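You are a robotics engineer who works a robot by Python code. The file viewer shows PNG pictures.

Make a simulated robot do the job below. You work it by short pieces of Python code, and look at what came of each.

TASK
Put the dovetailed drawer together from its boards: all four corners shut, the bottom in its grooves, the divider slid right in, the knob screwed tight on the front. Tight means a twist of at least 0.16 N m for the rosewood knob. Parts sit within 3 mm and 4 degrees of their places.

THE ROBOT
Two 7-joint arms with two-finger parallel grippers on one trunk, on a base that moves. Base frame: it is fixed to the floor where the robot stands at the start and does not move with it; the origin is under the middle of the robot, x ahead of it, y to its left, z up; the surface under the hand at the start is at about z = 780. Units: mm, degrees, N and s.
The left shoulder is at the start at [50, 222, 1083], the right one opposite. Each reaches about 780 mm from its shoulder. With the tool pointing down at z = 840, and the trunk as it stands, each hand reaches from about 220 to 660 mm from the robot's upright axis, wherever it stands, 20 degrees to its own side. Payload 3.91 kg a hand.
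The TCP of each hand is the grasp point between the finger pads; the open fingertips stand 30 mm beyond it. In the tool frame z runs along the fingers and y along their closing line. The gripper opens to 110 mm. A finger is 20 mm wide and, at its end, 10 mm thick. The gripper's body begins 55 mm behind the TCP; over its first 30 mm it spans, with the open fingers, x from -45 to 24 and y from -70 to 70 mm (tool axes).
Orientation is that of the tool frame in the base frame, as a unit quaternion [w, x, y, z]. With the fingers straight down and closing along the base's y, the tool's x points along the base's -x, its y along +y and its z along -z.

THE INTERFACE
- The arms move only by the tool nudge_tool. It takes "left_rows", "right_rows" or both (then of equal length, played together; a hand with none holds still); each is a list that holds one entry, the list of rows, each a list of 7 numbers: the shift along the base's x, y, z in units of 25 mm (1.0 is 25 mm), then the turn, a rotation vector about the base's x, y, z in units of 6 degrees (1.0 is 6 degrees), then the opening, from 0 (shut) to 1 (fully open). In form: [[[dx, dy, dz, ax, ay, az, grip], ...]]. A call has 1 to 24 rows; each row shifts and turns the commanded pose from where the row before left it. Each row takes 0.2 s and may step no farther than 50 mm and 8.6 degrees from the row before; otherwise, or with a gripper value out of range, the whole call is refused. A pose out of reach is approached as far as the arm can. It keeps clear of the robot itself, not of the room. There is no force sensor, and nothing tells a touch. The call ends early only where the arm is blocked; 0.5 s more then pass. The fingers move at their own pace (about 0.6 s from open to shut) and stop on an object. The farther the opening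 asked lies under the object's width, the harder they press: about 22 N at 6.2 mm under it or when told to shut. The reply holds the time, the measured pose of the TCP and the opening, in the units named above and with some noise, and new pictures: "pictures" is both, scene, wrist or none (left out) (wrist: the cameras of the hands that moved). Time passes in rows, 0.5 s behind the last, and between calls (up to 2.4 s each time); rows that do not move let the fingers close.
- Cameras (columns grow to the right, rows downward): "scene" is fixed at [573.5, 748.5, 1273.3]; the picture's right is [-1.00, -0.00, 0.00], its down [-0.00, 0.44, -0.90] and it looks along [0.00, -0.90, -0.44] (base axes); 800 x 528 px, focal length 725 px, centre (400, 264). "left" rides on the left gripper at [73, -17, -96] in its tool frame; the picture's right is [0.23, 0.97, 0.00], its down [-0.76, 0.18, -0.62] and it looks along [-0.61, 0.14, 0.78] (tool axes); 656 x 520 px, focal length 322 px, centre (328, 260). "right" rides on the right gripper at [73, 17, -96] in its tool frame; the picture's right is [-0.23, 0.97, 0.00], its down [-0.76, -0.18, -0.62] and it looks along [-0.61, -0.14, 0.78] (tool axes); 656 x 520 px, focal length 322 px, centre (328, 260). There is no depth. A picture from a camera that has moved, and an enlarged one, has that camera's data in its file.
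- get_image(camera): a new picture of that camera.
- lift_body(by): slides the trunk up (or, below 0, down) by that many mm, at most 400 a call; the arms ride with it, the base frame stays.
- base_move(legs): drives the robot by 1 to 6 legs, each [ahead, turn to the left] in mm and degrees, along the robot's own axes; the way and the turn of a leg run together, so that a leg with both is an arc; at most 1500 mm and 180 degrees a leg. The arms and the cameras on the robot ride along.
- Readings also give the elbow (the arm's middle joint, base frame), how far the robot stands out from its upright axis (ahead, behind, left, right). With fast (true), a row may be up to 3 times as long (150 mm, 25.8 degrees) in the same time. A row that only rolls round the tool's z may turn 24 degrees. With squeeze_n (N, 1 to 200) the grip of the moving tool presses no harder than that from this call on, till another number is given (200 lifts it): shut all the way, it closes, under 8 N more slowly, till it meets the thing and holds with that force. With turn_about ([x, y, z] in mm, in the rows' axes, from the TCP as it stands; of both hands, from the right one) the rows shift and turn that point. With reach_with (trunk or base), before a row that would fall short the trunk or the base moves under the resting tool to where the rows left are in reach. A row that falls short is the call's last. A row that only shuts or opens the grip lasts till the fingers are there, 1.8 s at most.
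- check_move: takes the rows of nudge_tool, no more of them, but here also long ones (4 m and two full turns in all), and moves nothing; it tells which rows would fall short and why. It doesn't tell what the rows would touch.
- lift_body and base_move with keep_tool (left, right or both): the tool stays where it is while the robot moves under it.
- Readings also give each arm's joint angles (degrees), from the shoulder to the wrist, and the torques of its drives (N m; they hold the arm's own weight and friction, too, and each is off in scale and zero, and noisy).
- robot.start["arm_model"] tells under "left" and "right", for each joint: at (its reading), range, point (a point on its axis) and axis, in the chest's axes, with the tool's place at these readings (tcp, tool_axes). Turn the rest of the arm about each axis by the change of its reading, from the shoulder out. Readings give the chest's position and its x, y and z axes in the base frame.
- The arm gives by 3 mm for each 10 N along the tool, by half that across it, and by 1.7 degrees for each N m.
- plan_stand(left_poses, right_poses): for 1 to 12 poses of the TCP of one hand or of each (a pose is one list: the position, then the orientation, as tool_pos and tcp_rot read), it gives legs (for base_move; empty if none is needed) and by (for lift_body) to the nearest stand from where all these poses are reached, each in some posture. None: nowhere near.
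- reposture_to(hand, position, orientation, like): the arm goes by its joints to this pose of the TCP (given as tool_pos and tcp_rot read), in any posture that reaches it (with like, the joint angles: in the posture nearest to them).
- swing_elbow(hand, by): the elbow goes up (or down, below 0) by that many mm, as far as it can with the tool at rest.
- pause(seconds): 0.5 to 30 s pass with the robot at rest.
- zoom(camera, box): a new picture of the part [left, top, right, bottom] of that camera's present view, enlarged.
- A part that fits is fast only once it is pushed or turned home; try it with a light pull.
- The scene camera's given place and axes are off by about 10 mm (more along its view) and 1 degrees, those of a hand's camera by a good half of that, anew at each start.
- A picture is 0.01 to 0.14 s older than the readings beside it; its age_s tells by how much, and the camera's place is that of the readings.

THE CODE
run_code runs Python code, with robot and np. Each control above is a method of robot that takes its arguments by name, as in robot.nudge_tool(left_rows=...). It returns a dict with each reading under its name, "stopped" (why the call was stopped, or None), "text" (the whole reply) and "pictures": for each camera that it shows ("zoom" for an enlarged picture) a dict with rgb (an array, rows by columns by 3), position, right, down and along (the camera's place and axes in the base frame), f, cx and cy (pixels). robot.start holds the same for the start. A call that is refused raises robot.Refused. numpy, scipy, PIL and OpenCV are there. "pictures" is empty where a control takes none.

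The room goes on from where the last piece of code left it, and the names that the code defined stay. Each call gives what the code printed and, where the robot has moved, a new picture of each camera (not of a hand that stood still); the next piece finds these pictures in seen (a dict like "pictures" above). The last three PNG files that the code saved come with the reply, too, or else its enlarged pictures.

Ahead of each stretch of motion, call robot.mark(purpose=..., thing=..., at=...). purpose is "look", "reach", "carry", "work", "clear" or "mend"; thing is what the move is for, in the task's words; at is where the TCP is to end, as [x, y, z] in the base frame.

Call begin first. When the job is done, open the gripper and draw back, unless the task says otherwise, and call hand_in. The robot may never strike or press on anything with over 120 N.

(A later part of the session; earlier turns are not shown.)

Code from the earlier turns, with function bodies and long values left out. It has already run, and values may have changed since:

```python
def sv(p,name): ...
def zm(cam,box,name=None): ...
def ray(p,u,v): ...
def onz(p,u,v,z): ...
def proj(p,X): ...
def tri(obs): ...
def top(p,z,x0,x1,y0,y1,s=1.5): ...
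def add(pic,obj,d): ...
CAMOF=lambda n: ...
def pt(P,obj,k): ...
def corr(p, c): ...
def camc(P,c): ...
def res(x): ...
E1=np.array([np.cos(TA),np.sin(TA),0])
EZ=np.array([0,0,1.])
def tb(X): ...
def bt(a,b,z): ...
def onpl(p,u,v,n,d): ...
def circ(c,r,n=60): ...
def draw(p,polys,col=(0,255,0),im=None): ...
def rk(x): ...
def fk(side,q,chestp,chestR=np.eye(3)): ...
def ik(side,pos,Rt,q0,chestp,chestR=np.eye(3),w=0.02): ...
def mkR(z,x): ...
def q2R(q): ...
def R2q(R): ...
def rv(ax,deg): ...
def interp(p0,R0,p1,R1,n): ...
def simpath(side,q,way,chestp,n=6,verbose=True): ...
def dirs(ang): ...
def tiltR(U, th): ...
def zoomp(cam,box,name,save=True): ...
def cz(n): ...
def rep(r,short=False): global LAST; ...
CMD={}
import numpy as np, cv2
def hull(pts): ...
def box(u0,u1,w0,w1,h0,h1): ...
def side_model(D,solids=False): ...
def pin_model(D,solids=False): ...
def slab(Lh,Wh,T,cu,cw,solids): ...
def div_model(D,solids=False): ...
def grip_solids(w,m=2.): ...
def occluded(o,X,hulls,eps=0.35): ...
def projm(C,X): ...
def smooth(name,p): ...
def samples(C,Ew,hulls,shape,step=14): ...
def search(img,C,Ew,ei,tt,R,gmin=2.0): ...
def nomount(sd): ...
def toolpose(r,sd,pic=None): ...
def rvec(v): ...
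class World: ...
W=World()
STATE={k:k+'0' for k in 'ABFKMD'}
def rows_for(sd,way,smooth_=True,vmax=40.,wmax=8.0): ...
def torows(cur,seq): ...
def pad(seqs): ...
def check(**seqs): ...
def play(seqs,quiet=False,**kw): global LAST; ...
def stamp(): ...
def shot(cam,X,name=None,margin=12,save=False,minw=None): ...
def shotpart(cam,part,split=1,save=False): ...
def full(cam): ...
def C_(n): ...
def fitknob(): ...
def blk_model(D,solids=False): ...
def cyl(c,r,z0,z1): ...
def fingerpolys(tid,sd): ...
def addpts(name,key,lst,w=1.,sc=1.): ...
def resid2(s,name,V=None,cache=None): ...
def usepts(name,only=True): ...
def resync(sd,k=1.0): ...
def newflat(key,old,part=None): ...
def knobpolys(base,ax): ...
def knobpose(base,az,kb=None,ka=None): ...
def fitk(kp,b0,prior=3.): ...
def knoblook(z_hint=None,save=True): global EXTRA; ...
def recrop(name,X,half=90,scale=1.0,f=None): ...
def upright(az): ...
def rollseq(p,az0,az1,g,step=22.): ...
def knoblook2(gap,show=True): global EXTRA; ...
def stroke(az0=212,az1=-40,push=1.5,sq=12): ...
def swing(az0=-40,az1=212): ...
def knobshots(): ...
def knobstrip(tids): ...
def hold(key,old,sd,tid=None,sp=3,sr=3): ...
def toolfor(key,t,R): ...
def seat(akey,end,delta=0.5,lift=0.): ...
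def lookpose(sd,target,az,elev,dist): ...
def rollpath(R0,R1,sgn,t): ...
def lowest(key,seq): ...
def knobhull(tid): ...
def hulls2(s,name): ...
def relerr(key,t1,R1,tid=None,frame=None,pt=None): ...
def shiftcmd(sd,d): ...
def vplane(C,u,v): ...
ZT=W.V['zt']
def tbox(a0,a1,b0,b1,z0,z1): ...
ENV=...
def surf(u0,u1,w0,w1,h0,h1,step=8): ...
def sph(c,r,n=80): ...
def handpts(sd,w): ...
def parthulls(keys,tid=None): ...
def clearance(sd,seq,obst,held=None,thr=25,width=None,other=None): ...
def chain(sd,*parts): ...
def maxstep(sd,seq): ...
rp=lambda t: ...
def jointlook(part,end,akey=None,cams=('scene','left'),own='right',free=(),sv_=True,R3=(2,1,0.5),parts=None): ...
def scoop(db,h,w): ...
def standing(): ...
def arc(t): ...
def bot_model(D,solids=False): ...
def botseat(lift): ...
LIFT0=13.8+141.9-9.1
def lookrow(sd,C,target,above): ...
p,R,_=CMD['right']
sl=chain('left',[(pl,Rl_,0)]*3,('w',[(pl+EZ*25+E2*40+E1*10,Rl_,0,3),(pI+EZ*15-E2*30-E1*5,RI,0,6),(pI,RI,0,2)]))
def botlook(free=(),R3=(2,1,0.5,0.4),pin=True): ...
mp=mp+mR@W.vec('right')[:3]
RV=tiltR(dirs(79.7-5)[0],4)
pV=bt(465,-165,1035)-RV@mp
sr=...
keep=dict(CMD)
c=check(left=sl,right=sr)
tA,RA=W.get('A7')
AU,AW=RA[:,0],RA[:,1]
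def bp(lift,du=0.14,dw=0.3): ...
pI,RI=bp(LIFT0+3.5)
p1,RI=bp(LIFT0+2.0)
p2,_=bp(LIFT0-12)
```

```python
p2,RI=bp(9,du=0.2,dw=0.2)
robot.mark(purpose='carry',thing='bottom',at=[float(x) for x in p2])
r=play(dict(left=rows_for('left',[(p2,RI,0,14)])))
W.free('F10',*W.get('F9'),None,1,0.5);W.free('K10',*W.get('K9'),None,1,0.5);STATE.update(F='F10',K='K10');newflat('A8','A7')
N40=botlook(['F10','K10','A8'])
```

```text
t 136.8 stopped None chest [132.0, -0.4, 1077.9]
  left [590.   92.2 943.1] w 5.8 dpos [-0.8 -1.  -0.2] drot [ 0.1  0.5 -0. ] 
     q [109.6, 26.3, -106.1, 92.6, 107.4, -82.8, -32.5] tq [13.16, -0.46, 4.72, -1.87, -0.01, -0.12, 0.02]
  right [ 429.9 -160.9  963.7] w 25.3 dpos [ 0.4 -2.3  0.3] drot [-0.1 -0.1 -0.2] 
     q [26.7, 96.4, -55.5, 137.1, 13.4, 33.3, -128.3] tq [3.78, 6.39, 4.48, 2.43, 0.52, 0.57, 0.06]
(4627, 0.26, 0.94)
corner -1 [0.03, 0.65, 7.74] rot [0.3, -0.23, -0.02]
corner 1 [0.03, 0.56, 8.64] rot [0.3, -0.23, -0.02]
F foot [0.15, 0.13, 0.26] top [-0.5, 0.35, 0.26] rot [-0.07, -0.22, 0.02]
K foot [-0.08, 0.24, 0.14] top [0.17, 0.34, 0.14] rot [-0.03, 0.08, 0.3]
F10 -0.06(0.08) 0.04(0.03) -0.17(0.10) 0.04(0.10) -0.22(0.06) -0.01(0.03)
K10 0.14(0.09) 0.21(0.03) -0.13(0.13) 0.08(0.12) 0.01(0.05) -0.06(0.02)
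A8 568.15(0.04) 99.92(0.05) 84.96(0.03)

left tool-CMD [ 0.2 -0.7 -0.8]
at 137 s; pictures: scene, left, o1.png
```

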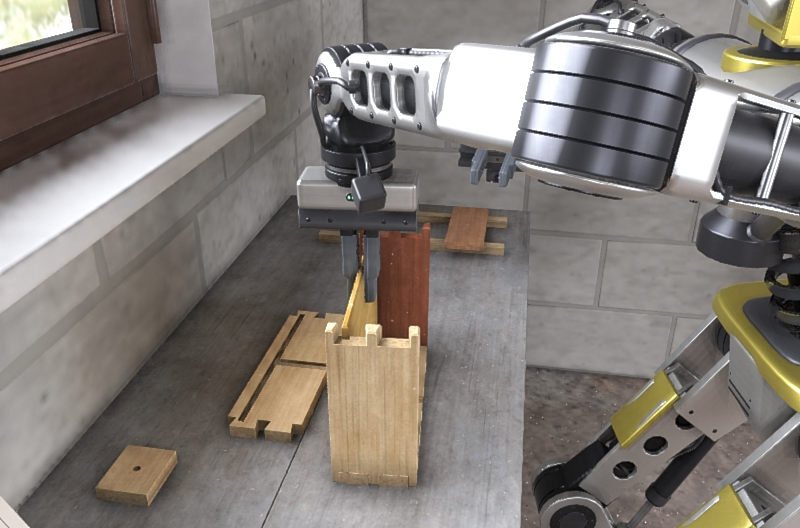

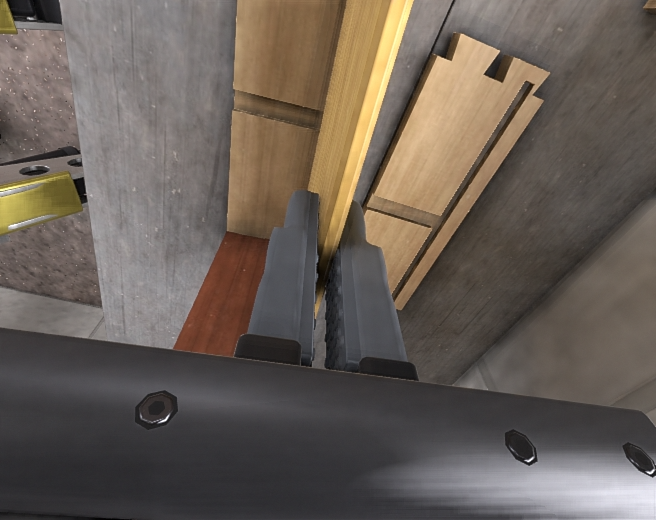

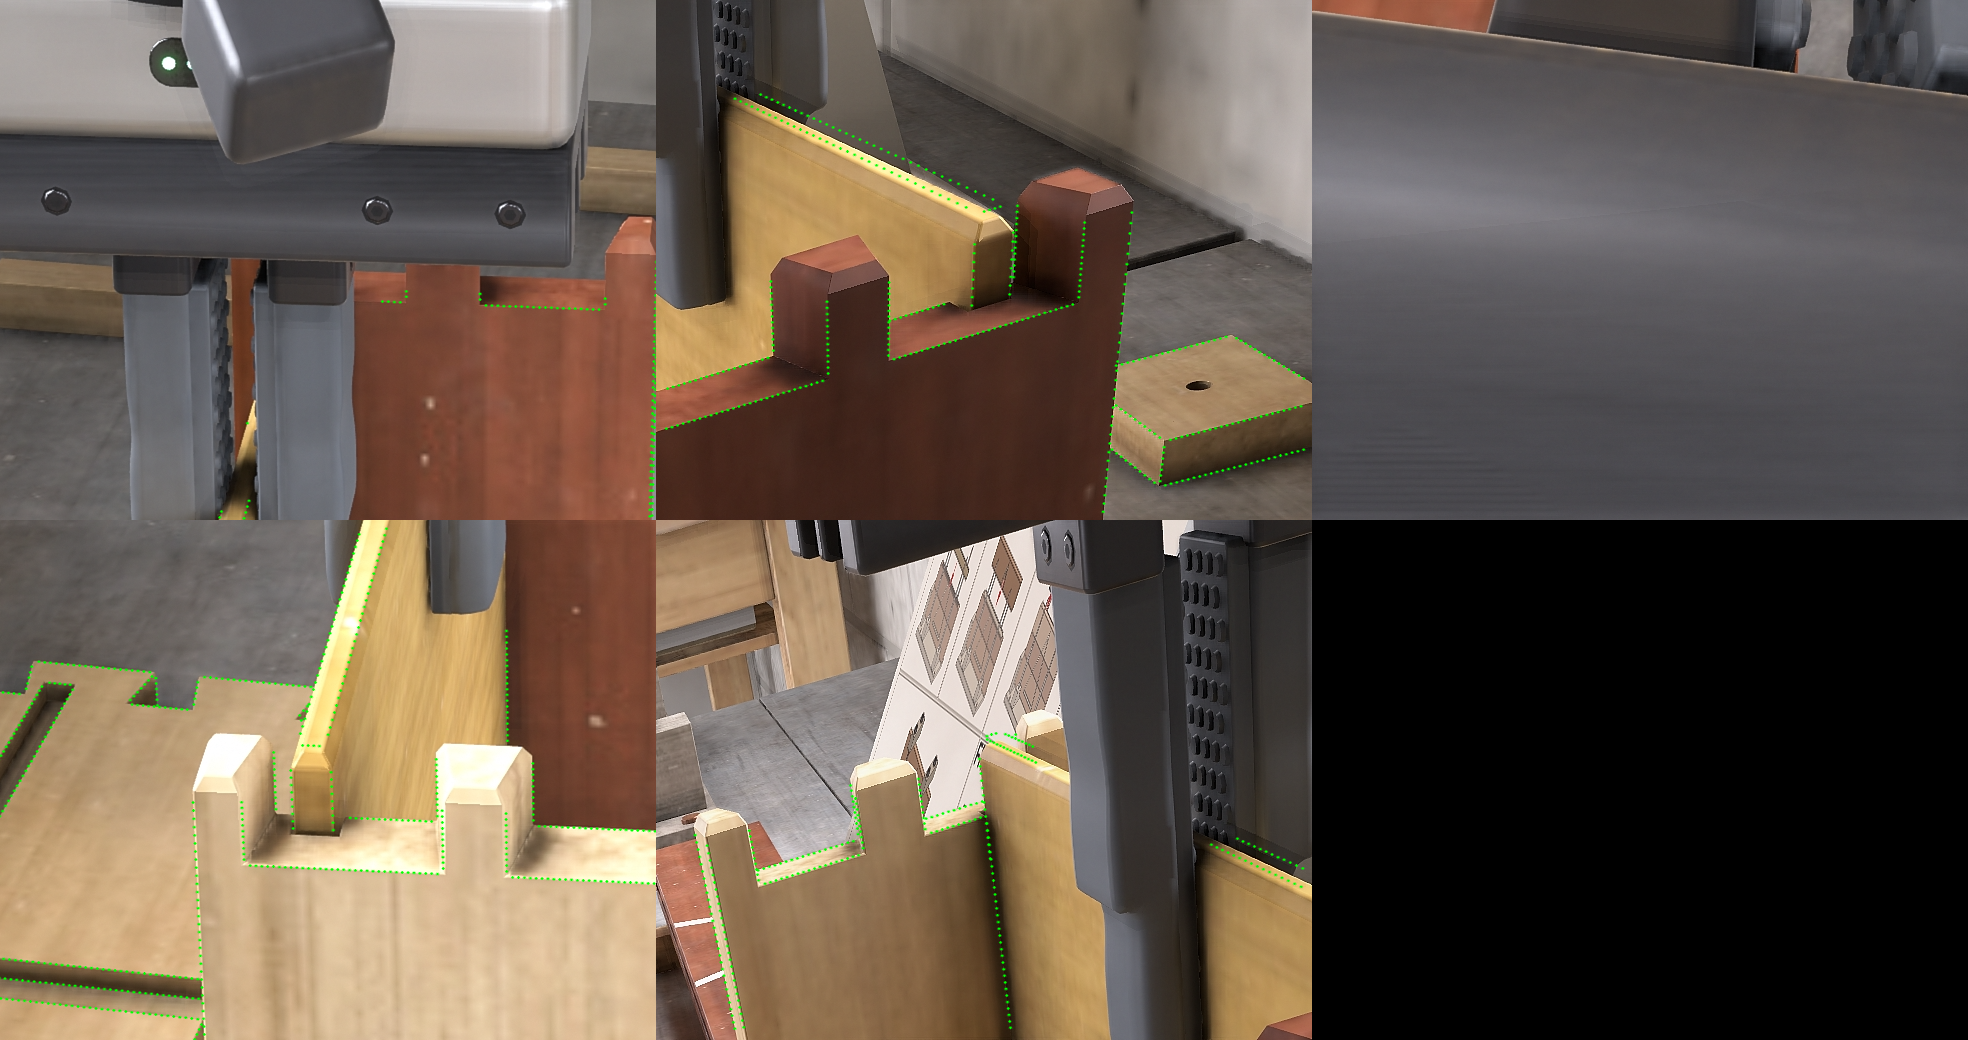

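```python
resync('left')
p2,RI=bp(-1.8,du=0.25,dw=0.1)
robot.mark(purpose='work',thing='bottom',at=[float(x) for x in p2])
r=play(dict(left=rows_for('left',[(p2,RI,0,4)])))
W.free('F11',*W.get('F10'),None,1,0.5);W.free('K11',*W.get('K10'),None,1,0.5);STATE.update(F='F11',K='K11');newflat('A9','A8')
N41=botlook(['F11','K11','A9'])
```

```text
t 138.3 stopped None chest [131.7, -0.4, 1078.0]
  left [589.8  92.3 934.8] w 5.8 dpos [-1.  -1.   2.3] drot [-0.2 -0.  -0. ] 
     q [108.8, 26.9, -106.4, 93.4, 106.4, -81.8, -32.1] tq [10.88, -1.63, 3.92, -1.53, 0.24, -0.33, 0.0]
  right [ 429.6 -160.9  963.7] w 25.3 dpos [ 0.1 -2.3  0.3] drot [-0.1 -0.  -0.3] 
     q [26.7, 96.4, -55.5, 137.1, 13.4, 33.3, -128.3] tq [3.59, 6.31, 4.32, 1.95, 0.47, 0.55, 0.05]
(4632, 0.26, 0.96)
corner -1 [1.11, 0.46, 1.2] rot [0.0, 0.05, 0.01]
corner 1 [1.11, 0.48, 1.01] rot [0.0, 0.05, 0.01]
F foot [0.21, -0.07, -0.07] top [0.1, 0.39, -0.07] rot [-0.16, -0.04, 0.23]
K foot [-0.24, 0.06, -0.15] top [-0.21, 0.31, -0.15] rot [-0.09, 0.01, 0.54]
F11 0.31(0.10) 0.14(0.03) 0.31(0.13) -0.21(0.11) 0.19(0.07) -0.08(0.03)
K11 -0.28(0.09) 0.17(0.03) 0.29(0.13) 0.24(0.12) -0.07(0.05) 0.05(0.03)
A9 567.90(0.04) 99.92(0.05) 84.96(0.03)

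left tool-CMD [-0.5  1.   2.9]
at 138 s; pictures: scene, left, o1.png
```

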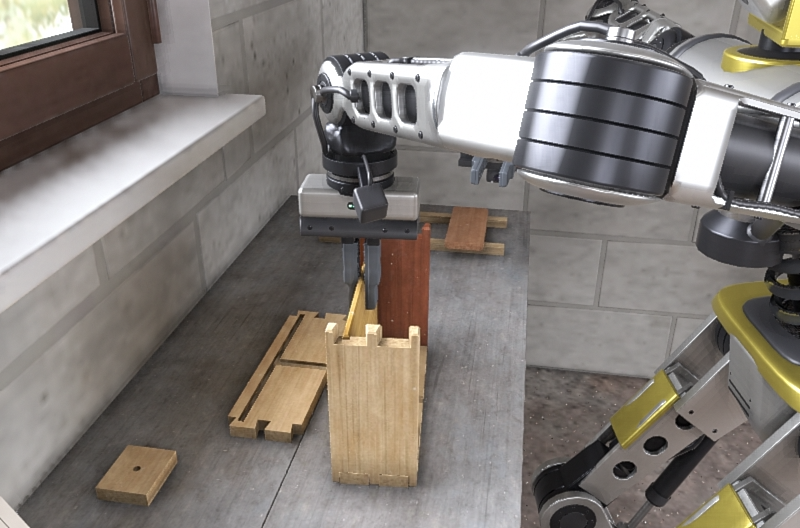

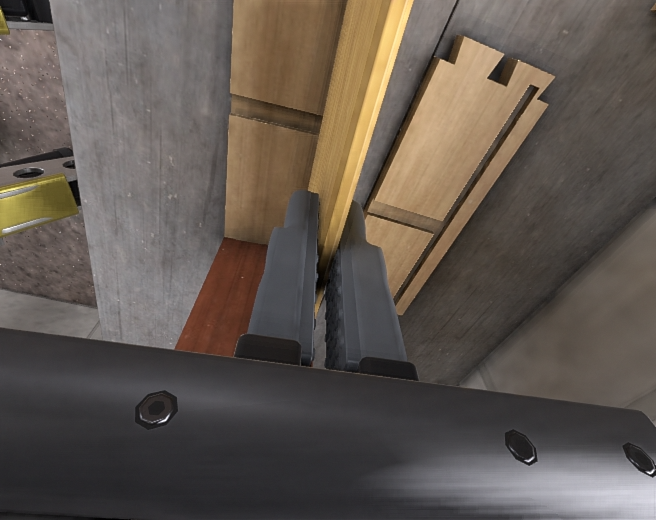

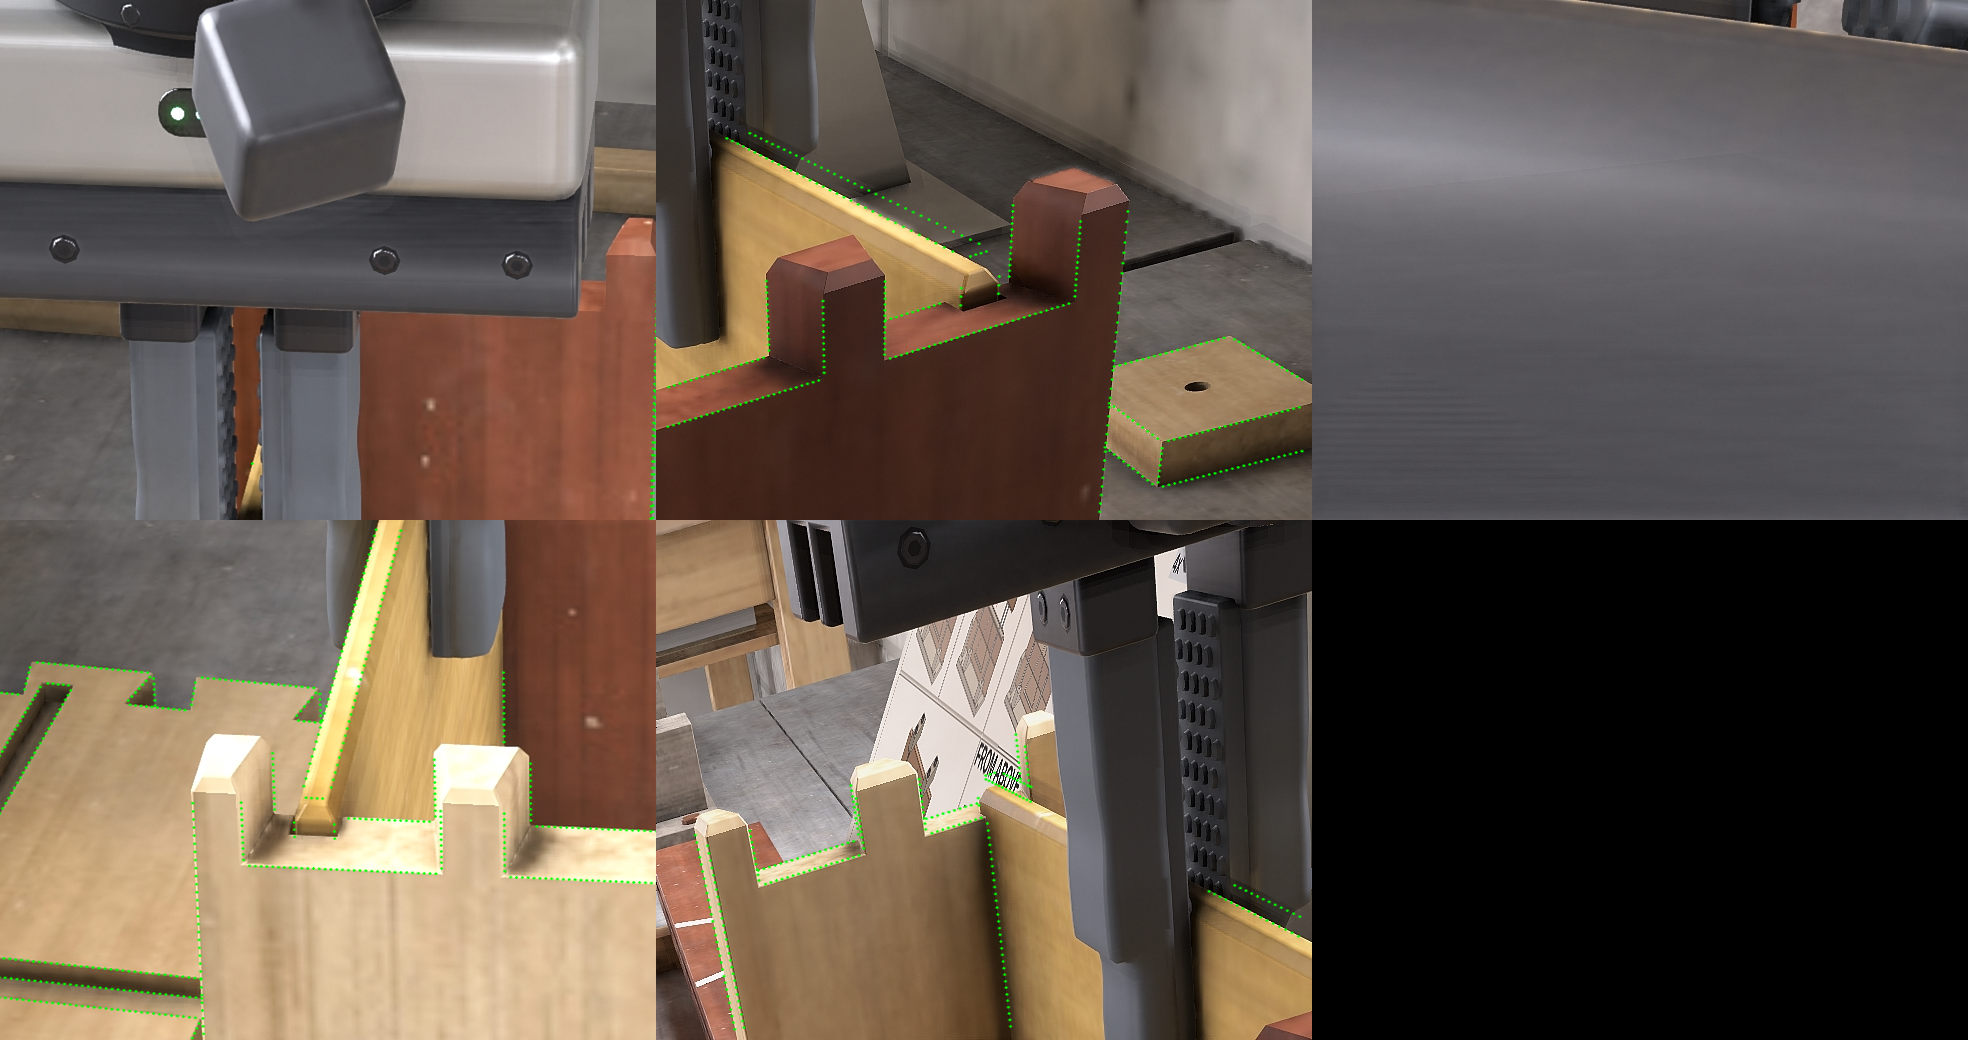

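```python
t,R=botseat(-0.2);W.free('M6',t,R,None,1,0.5);STATE['M']='M6'
tB,RB=W.get('B1');BU=RB[:,0]
RG=mkR(-EZ,-BU);pG=np.array([tB[0],tB[1],ZT+32])+BU*36
p,R,_=CMD['left'];pe=p+EZ*2.2
s0=chain('left',[(pe,R,0),(pe,R,12),(pe,R,36)])
yaw=lambda t:rollpath(R,RG,-1,t)
s1=chain('left',s0,('w',[(pe+EZ*62,R,40,2),(bt(610,195,1010),yaw(7/19),80,7)]))
print(maxstep('left',s1))
# one path: rise, yaw on the way over, sink
way=[(pe+EZ*60,yaw(0.0),40,2),(bt(620,195,1005),yaw(0.4),80,9),(bt(660,191,950),yaw(0.8),100,9),(pG+EZ*60,yaw(1.0),100,5)]
s1=chain('left',s0,('w',way));s2=chain('left',s1,('w',[(pG,RG,96,4)]))[len(s1):]
OB=dict(ENV,**parthulls(['A9','B1','D0','N1','F11','K11','M6']))
keep=CMD['left'];CMD['left']=s1[3];clearance('left',s1[4:]+s2,OB,thr=45,other=[CMD['right']]);CMD['left']=keep;print(maxstep('left',s1))
check(left=s1+s2)
q=simpath('left',LAST['left_joint angles'],[(i,s[0],s[1]) for i,s in enumerate(s1+s2)][5::5],np.array([132,0,1079.]),n=2)
```

```text
(14, np.float64(23.8), np.float64(9.2))
left {('fing', 'M6'): (15.5, 1), ('fing', 'F11'): (35.7, 13), ('body', 'M6'): (20.4, 25), ('fing', 'A9'): (11.4, 32), ('fing', 'B1'): (8.1, 32), ('fing', 'table'): (2.0, 32)}
(30, np.float64(22.8), np.float64(7.8))
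36 rows: every row is in reach
5 [ 113.   26. -104.   90.  111.  -87.  -32.] err 0.0 0.0 worst 0.0 elbow [ 369.8  408.6 1184.2]
10 [ 115.   21. -107.   81.  114.  -87.   -1.] err 0.0 0.0 worst 0.0 elbow [ 378.3  386.2 1195.7]
15 [ 116.   16. -111.   71.  118.  -86.   32.] err 0.0 0.0 worst 0.0 elbow [ 389.2  361.5 1198.9]
20 [ 114.   12. -117.   64.  120.  -82.   67.] err 0.0 0.0 worst 0.0 elbow [ 401.5  341.7 1188.8]
25 [ 110.    8. -123.   61.  123.  -75.  102.] err 0.0 0.0 worst 0.0 elbow [ 412.6  328.3 1170.5]
30 [ 107.    7. -128.   62.  123.  -69.  123.] err 0.0 0.0 worst 0.0 elbow [ 419.2  324.5 1151.7]
35 [ 100.    6. -130.   60.  121.  -64.  123.] err 0.0 0.0 worst 0.0 elbow [ 427.   318.8 1119.6]
at 138 s; pictures: scene
```

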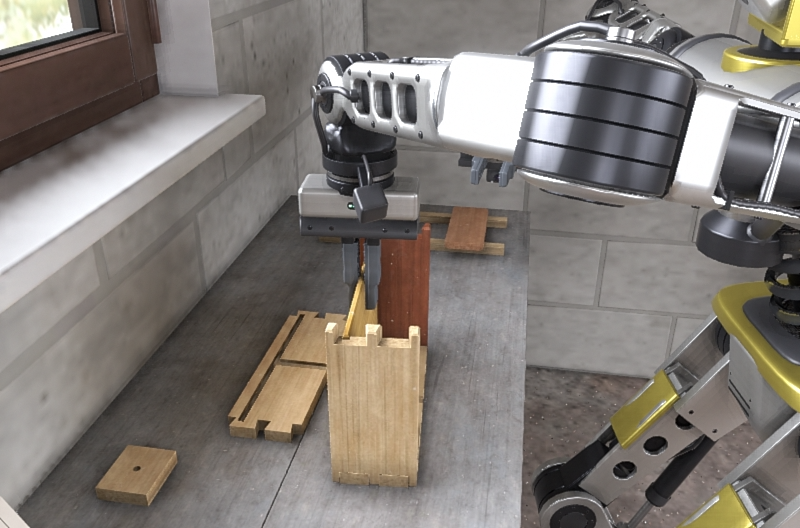

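```python
sA=chain('left',s0,('w',[(pe+EZ*62,R,40,2)]))
sB=chain('left',sA,('w',[(bt(622,195,1005),yaw(8/22),80,8),(bt(660,191,955),yaw(17/22),100,9),(pG+EZ*65,yaw(1.0),100,5)]))[len(sA):]
keep=CMD['left'];CMD['left']=sA[-1];clearance('left',sB,OB,thr=45);print(maxstep('left',sB));CMD['left']=keep
robot.mark(purpose='clear',thing='bottom',at=[float(x) for x in sA[-1][0]])
r=play(dict(left=sA),quiet=True)
robot.mark(purpose='reach',thing='second side',at=[float(x) for x in pG])
r=play(dict(left=sB))
W.free('F12',*W.get('F11'),None,1,0.5);W.free('K12',*W.get('K11'),None,1,0.5);STATE.update(F='F12',K='K12');newflat('A10','A9');newflat('B2','B1')
tid=stamp()
N42=shotpart('left','B',2)+shotpart('right','B',2)+shotpart('right','F',2)+shotpart('right','K',2)+shotpart('right','M',2)+shotpart('scene','K',2)+shotpart('scene','F',2)+shotpart('scene','B',2)+shotpart('scene','M')+shotpart('left','K',2)+shotpart('left','A',2)+shotpart('left','M',2)+shotpart('scene','A',2)+shotpart('right','A',2)
for Rmm in (2,1,0.5,0.4):
    W.measure(N42,0,'AFKMB',Rmm=Rmm);o=W.solve(N42,['F12','K12','A10','B2','M6',f'n{tid}left',f'n{tid}right'],it=1)
print(o);standing();W.rep(['B1','B2','M6']);print(W.tool(tid,'left')[0]-CMD['left'][0])
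```

```text
left {('fing', 'M6'): (22.4, 24), ('fing', 'F11'): (34.7, 12), ('body', 'M6'): (20.4, 23)}
(24, np.float64(15.8), np.float64(7.9))
t 145.7 stopped None chest [130.7, -1.0, 1080.2]
  left [680.2  68.6 877.1] w 100.4 dpos [-0.7 -2.   0.9] drot [0.1 0.1 0.1] 
     q [106.4, 8.1, -125.1, 62.7, 120.9, -70.7, 123.9] tq [15.05, 0.53, 3.65, -3.05, -0.03, -0.06, -0.06]
  right [ 429.8 -160.9  963.7] w 25.3 dpos [ 0.3 -2.3  0.3] drot [-0.2  0.  -0.2] 
     q [26.5, 96.2, -55.8, 136.9, 13.3, 33.3, -128.6] tq [3.83, 7.01, 4.23, 1.9, 0.48, 0.55, 0.02]
(5876, 0.26, 0.95)
F foot [0.09, 0.12, 0.18] top [0.08, 0.33, 0.18] rot [-0.07, -0.0, -0.01]
K foot [0.01, 0.28, 0.19] top [0.33, 0.38, 0.19] rot [-0.04, 0.11, 0.37]
B1 674.42(0.00) 35.22(0.00) 79.61(0.00)
B2 674.45(0.02) 35.22(0.04) 79.62(0.02)
M6 -0.63(0.44) 1.29(0.12) -0.30(0.30) 0.03(0.23) -0.05(0.04) -0.08(0.08)

[ 0.7 -0.5  0.7]
at 146 s; pictures: scene, left, 717_zoom.png, 718_zoom.png, 719_zoom.png
```

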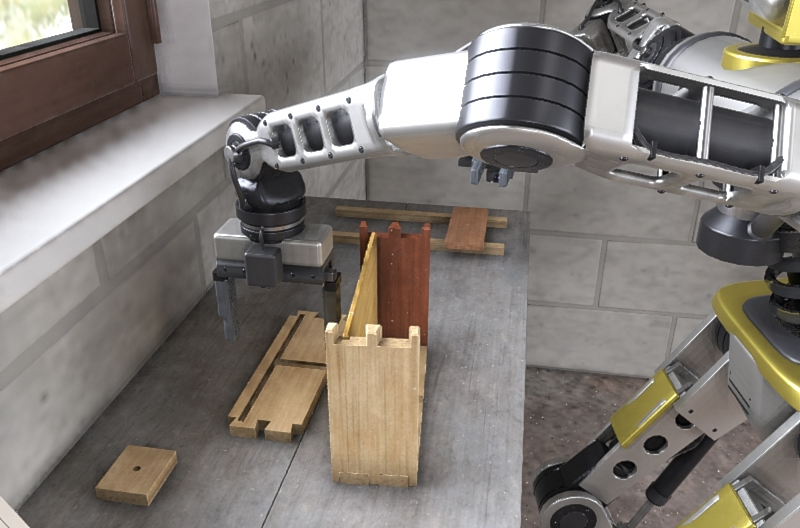

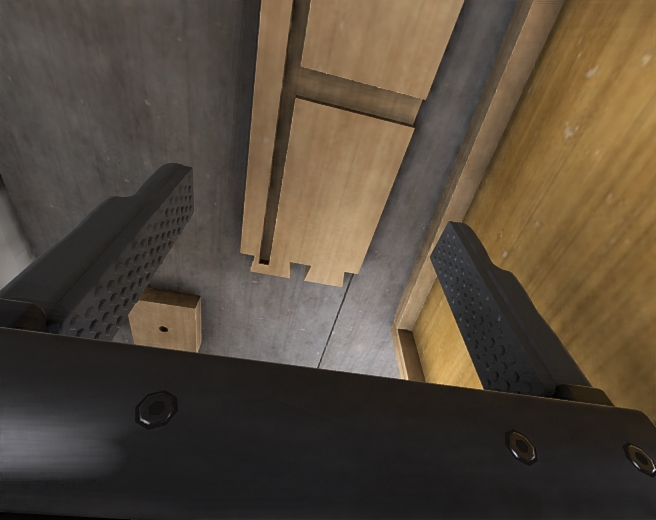

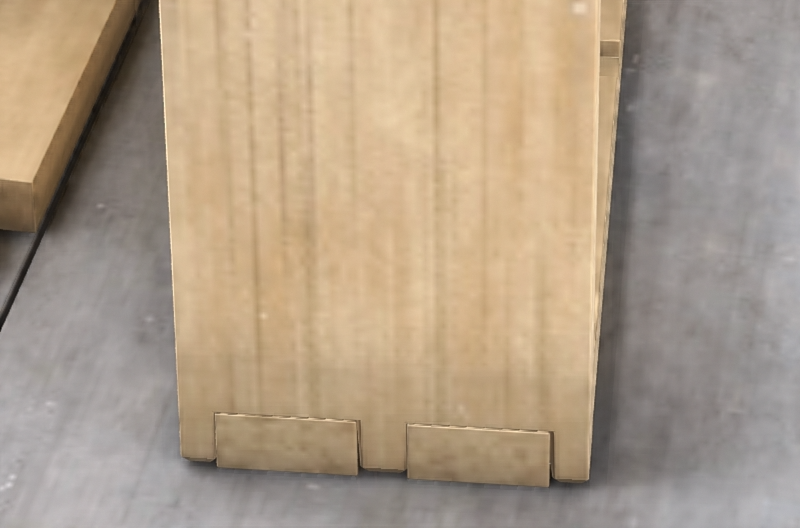

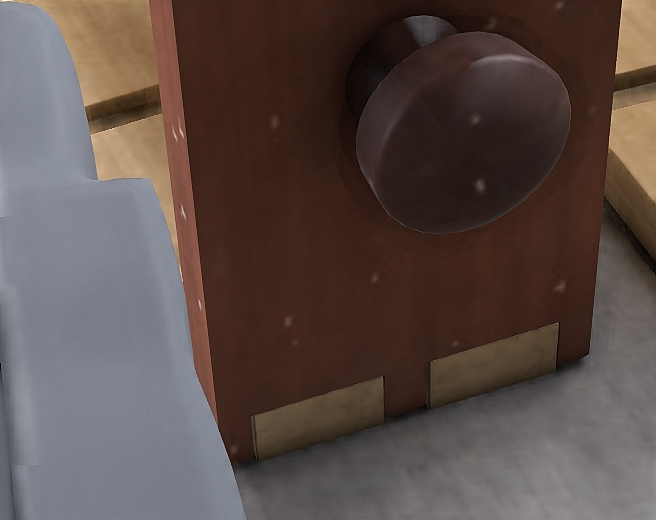

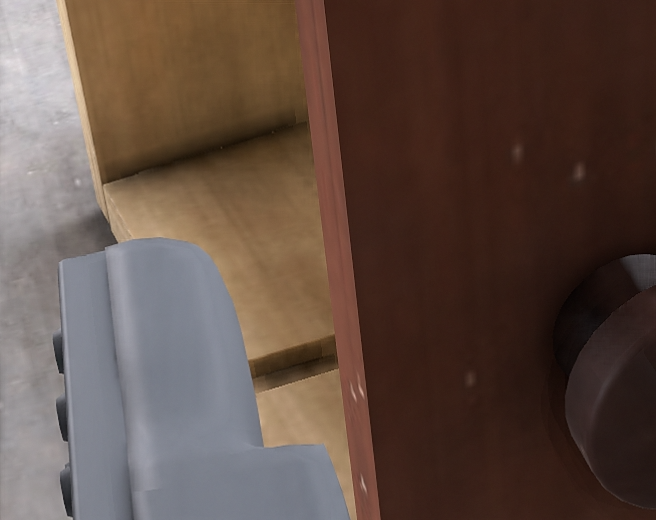

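```python
resync('left',0.7)
s=chain('left',('w',[(pG,RG,96,4)]),[(pG,RG,96),(pG,RG,83),(pG,RG,76),(pG,RG,0)])
robot.mark(purpose='reach',thing='second side',at=[float(x) for x in pG])
r=play(dict(left=s));print(r['left_elbow'])
newflat('B3','B2');tid=stamp()
N43=shotpart('left','B',2)+shotpart('right','B',2)+shotpart('scene','B',2)+shotpart('left','A',2)+shotpart('right','F',2)
for Rmm in (2,1,0.5):
    W.measure(N43,0,'AFB',Rmm=Rmm);o=W.solve(N43,['B3',f'n{tid}left',f'n{tid}right'],it=1)
print(o);W.rep(['B2','B3']);hold('B4','B3','left')
```

```text
t 148.7 stopped None chest [131.3, 0.5, 1082.4]
  left [679.7  70.9 809.4] w 79.4 dpos [-1.2  0.3 -1.8] drot [-0.2  0.1  0.1] 
     q [97.0, 8.1, -123.1, 60.0, 114.0, -66.5, 124.5] tq [15.37, 0.02, 3.61, -2.06, -0.02, 0.07, 0.07]
  right [ 429.9 -160.9  963.7] w 25.3 dpos [ 0.4 -2.3  0.3] drot [-0.1 -0.  -0.3] 
     q [26.3, 95.9, -56.0, 136.7, 13.2, 33.3, -129.0] tq [3.58, 6.76, 4.47, 2.0, 0.5, 0.66, 0.1]
[479.6, 244.5, 1109.7]
(1941, 0.18, 1.0)
B2 674.45(0.00) 35.22(0.00) 79.62(0.00)
B3 674.83(0.04) 35.10(0.06) 79.54(0.02)

B4 in tool [37.2  0.5 31.9] [[-1.0, -0.004, -0.005], [-0.004, 1.0, 0.001], [0.005, 0.001, -1.0]]
at 149 s; pictures: scene, left, 731_zoom.png, 732_zoom.png, 733_zoom.png
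```

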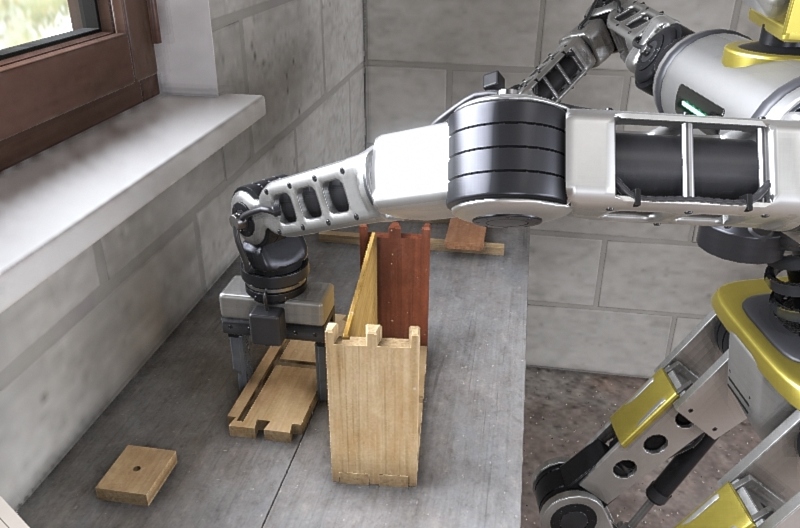

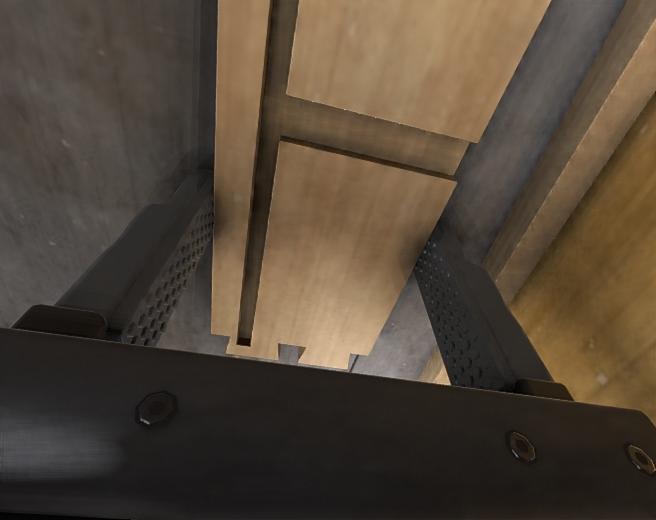

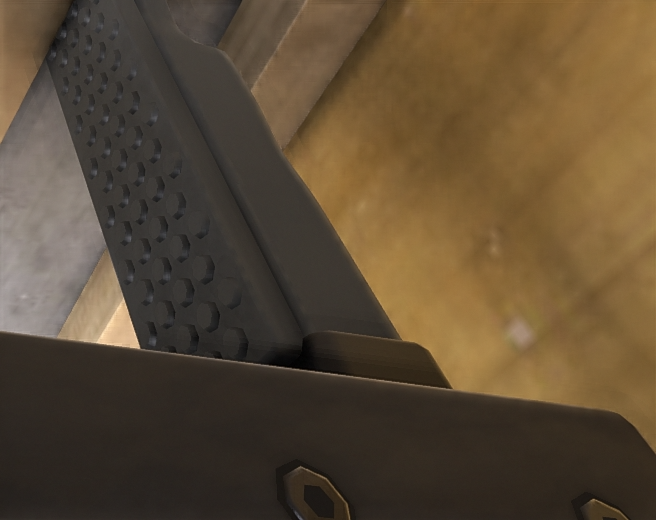

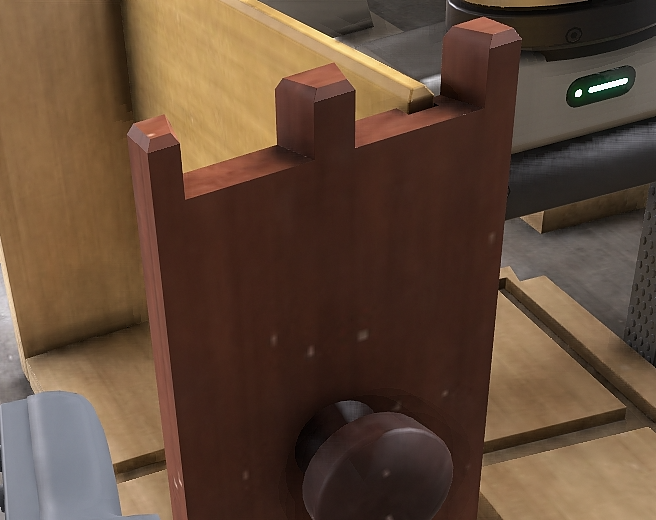

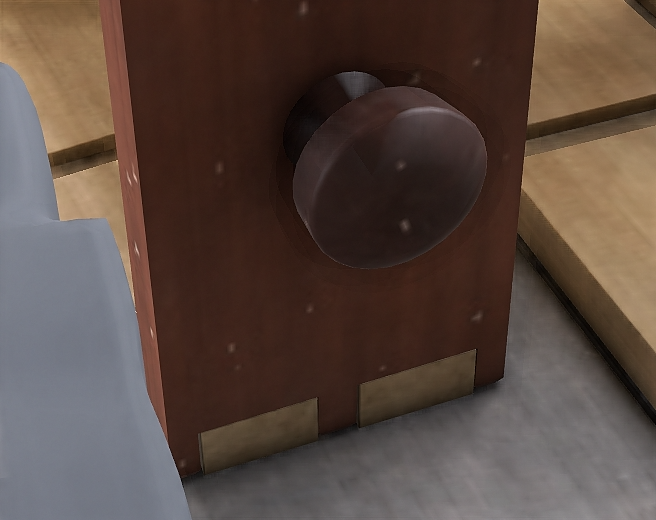

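```python
resync('right',0.8)
tA,RA=W.get('A10');AU,AW=RA[:,0],RA[:,1]
RBh=np.stack([-EZ,AW,np.cross(-EZ,AW)],1);tBh=bt(520,15,1085)
pH,RH=toolfor('B4',tBh,RBh)
RRh=mkR(RBh[:,2],EZ);pRh=tBh-RBh[:,2]*13
p,R,_=CMD['left']
rp=lambda t:rollpath(R,RH,0,t)
sl=rows_for('left',[(p+EZ*30+E1*3,R,0,2),(p+EZ*190+E1*5,R,0,5),(bt(615,160,1045),rp(0.2),0,3),(bt(550,90,1062),rp(0.7),0,6),(pH,RH,0,5)])
pr,Rr,_=CMD['right']
sr=[CMD['right']]*8+rows_for('right',[(pRh-RRh[:,2]*75,RRh,104,10)])
OB=dict(ENV,**parthulls(['A10','D0','N1','F12','K12','M6']))
clearance('left',sl,OB,held='B4',width=80,thr=45,other=pad(dict(a=sl,b=sr))['b']);clearance('right',sr,OB,thr=45);print(maxstep('left',sl))
c=check(left=sl,right=pad(dict(a=sl,b=sr))['b']+[(pRh,RRh,104)])
q=simpath('left',LAST['left_joint angles'],[(i,s[0],s[1]) for i,s in enumerate(sl)][2::4],np.array([132,0,1079.]),n=2)
def topseat(lift,du=0.,dw=0.):
    V=W.V;tA,RA=W.get(STATE['A']);u,w,h=RA.T
    return tA+h*(2*V['T']+2*V['Q']+0.6+lift)+u*du+w*dw,np.stack([-u,w,-h],1)
tT,RT=topseat(25);RRt=mkR(-EZ,AU)
q=simpath('right',LAST['right_joint angles'],[('h',pRh,RRh),('top',tT+EZ*13,RRt),('seat',tT-EZ*12,RRt)],np.array([132,0,1079.]),n=5)
```

```text
left {('fing', 'table'): (3.9, 1), ('fing', 'A10'): (19.4, 1), ('fing', 'M6'): (32.2, 1), ('body', 'M6'): (24.1, 1), ('held', 'table'): (1.3, 1), ('held', 'A10'): (26.3, 1), ('held', 'F12'): (18.6, 19), ('held', 'K12'): (43.1, 1), ('held', 'M6'): (31.4, 19)}
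right {}
(23, np.float64(32.0), np.float64(7.5))
24 rows: every row is in reach
2 [ 101.    8. -122.   61.  115.  -70.  124.] err 0.0 0.0 worst 0.0 elbow [ 423.3  330.3 1124.6]
6 [ 112.    9. -117.   58.  121.  -83.  122.] err 0.0 0.0 worst 0.0 elbow [ 408.6  327.8 1181.9]
10 [ 118.   21. -108.   73.  130.  -79.  128.] err 0.0 0.0 worst 0.0 elbow [ 373.9  383.5 1207.2]
14 [110.  36. -98.  93. 140. -57. 129.] err 0.0 0.0 worst 0.0 elbow [ 346.8  448.3 1163.1]
18 [ 92.  42. -87. 106. 149. -36. 119.] err 0.0 0.0 worst 0.0 elbow [ 335.8  475.4 1089.5]
22 [ 73.  41. -76. 111. 155. -27. 106.] err 0.0 0.0 worst 0.0 elbow [ 332.8  468.7 1013.9]
h [ 62.  67. -57. 122. -23.  35. -69.] err 0.0 0.0 worst 0.0 elbow [ 387.7 -426.4 1027. ]
top [ 111.   -7. -100.   66.  -66.   88.  -14.] err 0.0 0.0 worst 0.0 elbow [ 479.2  -82.2 1180.8]
seat [ 109.   -7. -101.   68.  -68.   85.  -13.] err 0.0 0.0 worst 0.0 elbow [ 483.4  -82.5 1169.8]
at 149 s; pictures: scene
```

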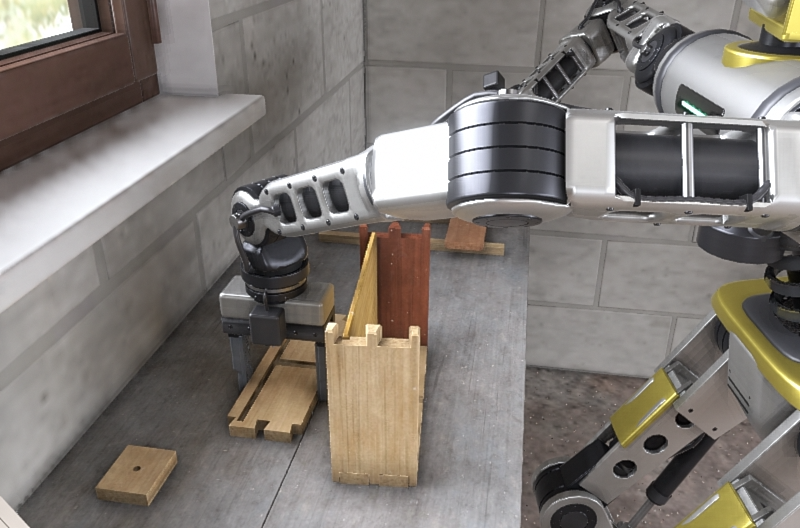

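```python
tBh=bt(525,15,1100);pH,RH=toolfor('B4',tBh,RBh);pRh=tBh-RBh[:,2]*13
sl=rows_for('left',[(p+EZ*30+E1*3,R,0,2),(p+EZ*190+E1*5,R,0,5),(bt(615,160,1055),rp(0.2),0,3),(bt(552,90,1078),rp(0.7),0,6),(pH,RH,0,5)])
sr=[CMD['right']]*8+rows_for('right',[(pRh-RRh[:,2]*75,RRh,104,10)])
clearance('left',sl,OB,held='B4',width=80,thr=40,other=pad(dict(a=sl,b=sr))['b'])
c=check(left=sl,right=pad(dict(a=sl,b=sr))['b']+[(pRh,RRh,104)])
if 'every row' in c['text']:
    robot.mark(purpose='carry',thing='second side',at=[float(x) for x in pH])
    r=play(dict(left=sl,right=sr));hold('B5','B4','left');tid=stamp()
    N44=shotpart('left','B',2)+shotpart('right','B',2)+shotpart('scene','B',2)+shotpart('right','F',2)+shotpart('right','K')+shotpart('left','D')
    for Rmm in (3,1.5,0.8,0.5):
        W.measure(N44,0,'FKB',Rmm=Rmm);o=W.solve(N44,['B5',f'n{tid}left',f'n{tid}right'],it=1)
    print(o);W.rep(['B5',f'n{tid}left',f'n{tid}right']);print(relerr('B5',tBh,RBh,frame=RBh),W.tool(tid,'right')[0]-CMD['right'][0])
    W.show(full('right'),'o1.png')
```

```text
left {('fing', 'table'): (3.9, 1), ('fing', 'A10'): (19.4, 1), ('fing', 'M6'): (32.2, 1), ('body', 'M6'): (24.1, 1), ('held', 'table'): (1.3, 1), ('held', 'A10'): (26.3, 1), ('held', 'F12'): (23.3, 1), ('held', 'M6'): (35.6, 1)}
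24 rows: every row is in reach
t 153.6 stopped None chest [131.2, 0.2, 1077.1]
  left [ 521.5  -45.5 1061.2] w 79.4 dpos [-0.9  2.1 -1.5] drot [-0.2  0.1  0.1] 
     q [67.5, 38.3, -66.0, 110.8, 141.5, -31.1, 119.2] tq [11.68, -0.5, 5.25, 1.87, 0.87, 0.54, -0.04]
  right [ 509.4 -165.7 1100.5] w 104.4 dpos [-2.1  1.1  0.5] drot [ 0.1 -0.1 -0.3] 
     q [48.2, 75.5, -38.3, 117.5, -15.9, 49.3, -71.7] tq [7.03, 5.06, 5.63, 0.61, 0.87, -0.36, 0.05]
B5 in tool [37.2  0.5 31.9] [[-1.0, -0.004, -0.005], [-0.004, 1.0, 0.001], [0.005, 0.001, -1.0]]
(1080, 0.3, 0.96)
B5 -0.14(0.05) -0.02(0.03) 0.02(0.10) 0.12(0.16) -0.08(0.10) 0.03(0.03)
n44left 1.98(0.06) 1.05(0.21) -0.77(0.07) -0.01(0.06) 0.05(0.04) 0.01(0.06)
n44right 0.85(0.11) -0.72(0.22) -0.57(0.22) -0.03(0.05) 0.07(0.03) -0.00(0.05)

(array([ 1.7, -1.1,  2.3]), array([-0.1,  0. ,  0. ])) [-0.9  0.6 -0.1]
at 154 s; pictures: scene, right, left, o1.png
```

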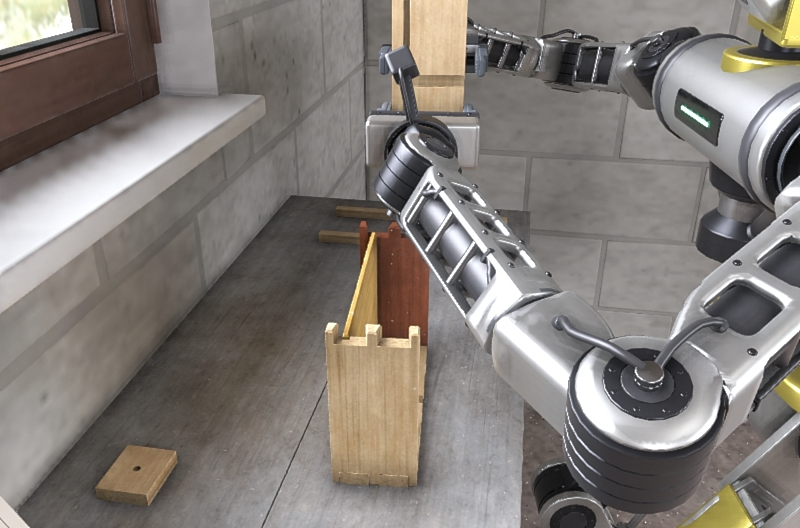

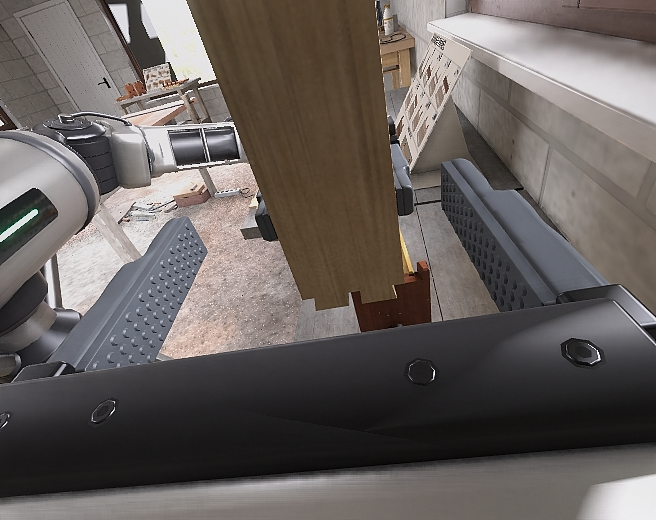

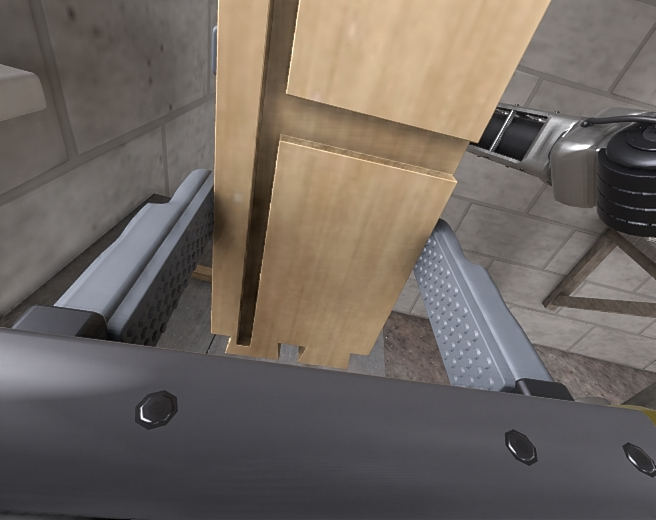

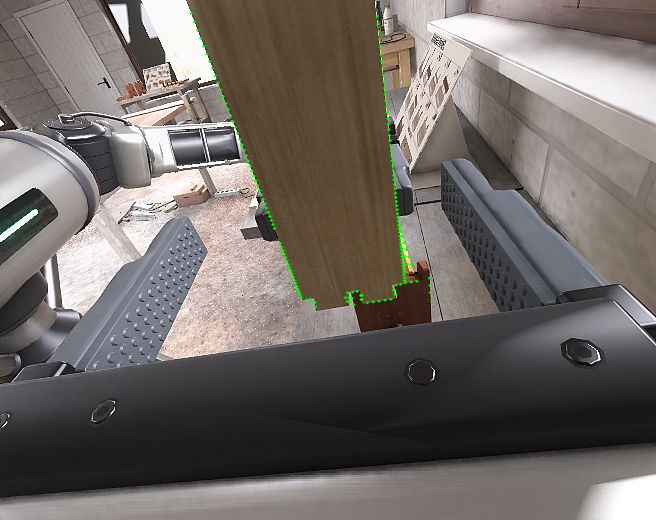

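```python
resync('right',0.8)
t,R=W.get('B5',44);RRh=mkR(R[:,2],-R[:,0]);pRh=t-R[:,2]*12-R[:,0]*0.5
s=chain('right',('w',[(pRh,RRh,98,4)]),[(pRh,RRh,98),(pRh,RRh,83),(pRh,RRh,76),(pRh,RRh,0)])
robot.mark(purpose='reach',thing='second side',at=[float(x) for x in pRh])
r=play(dict(right=s));tid=stamp();print(r['left_elbow'])
N45=shotpart('left','B',2)+shotpart('right','B',2)+shotpart('scene','B',2)
hold('B6','B5','right');W.state[tid]['B']='B6'
for Rmm in (2,1,0.5):
    W.measure(N45,0,'B',Rmm=Rmm);o=W.solve(N45,['B6',f'n{tid}left',f'n{tid}right'],it=1)
print(o);W.rep(['B6',f'n{tid}left',f'n{tid}right'])
```

```text
t 156.3 stopped None chest [131.3, 0.2, 1077.1]
  left [ 521.8  -45.5 1061. ] w 79.4 dpos [-0.6  2.1 -1.7] drot [-0.   0.1  0.2] 
     q [67.6, 38.3, -66.1, 110.8, 141.4, -31.1, 119.2] tq [12.02, 0.01, 5.19, 2.32, 0.88, 0.39, 0.0]
  right [ 518.5  -89.  1099.9] w 79.6 dpos [-0.9 -0.2  1.1] drot [ 0.3 -0.1 -0.1] 
     q [57.9, 62.8, -47.5, 120.6, -31.1, 37.5, -59.0] tq [7.88, 2.79, 5.6, 0.47, 0.49, -0.72, 0.01]
[412.0, 391.5, 994.3]
B6 in tool [-0.9 -0.2 10.2] [[-1.0, -0.002, -0.003], [0.002, -1.0, -0.003], [-0.003, -0.003, 1.0]]
(721, 0.29, 0.95)
B6 0.65(0.45) -0.48(0.09) 2.32(0.17) -0.17(0.28) -0.04(0.12) 0.00(0.06)
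n45left 1.90(0.09) 1.24(0.31) -0.64(0.09) -0.01(0.06) 0.03(0.05) 0.01(0.06)
n45right 1.26(0.09) -1.03(0.31) -0.02(0.45) -0.00(0.06) 0.03(0.05) -0.00(0.06)
at 156 s; pictures: scene, right, left, 759_zoom.png, 760_zoom.png, 761_zoom.png
```

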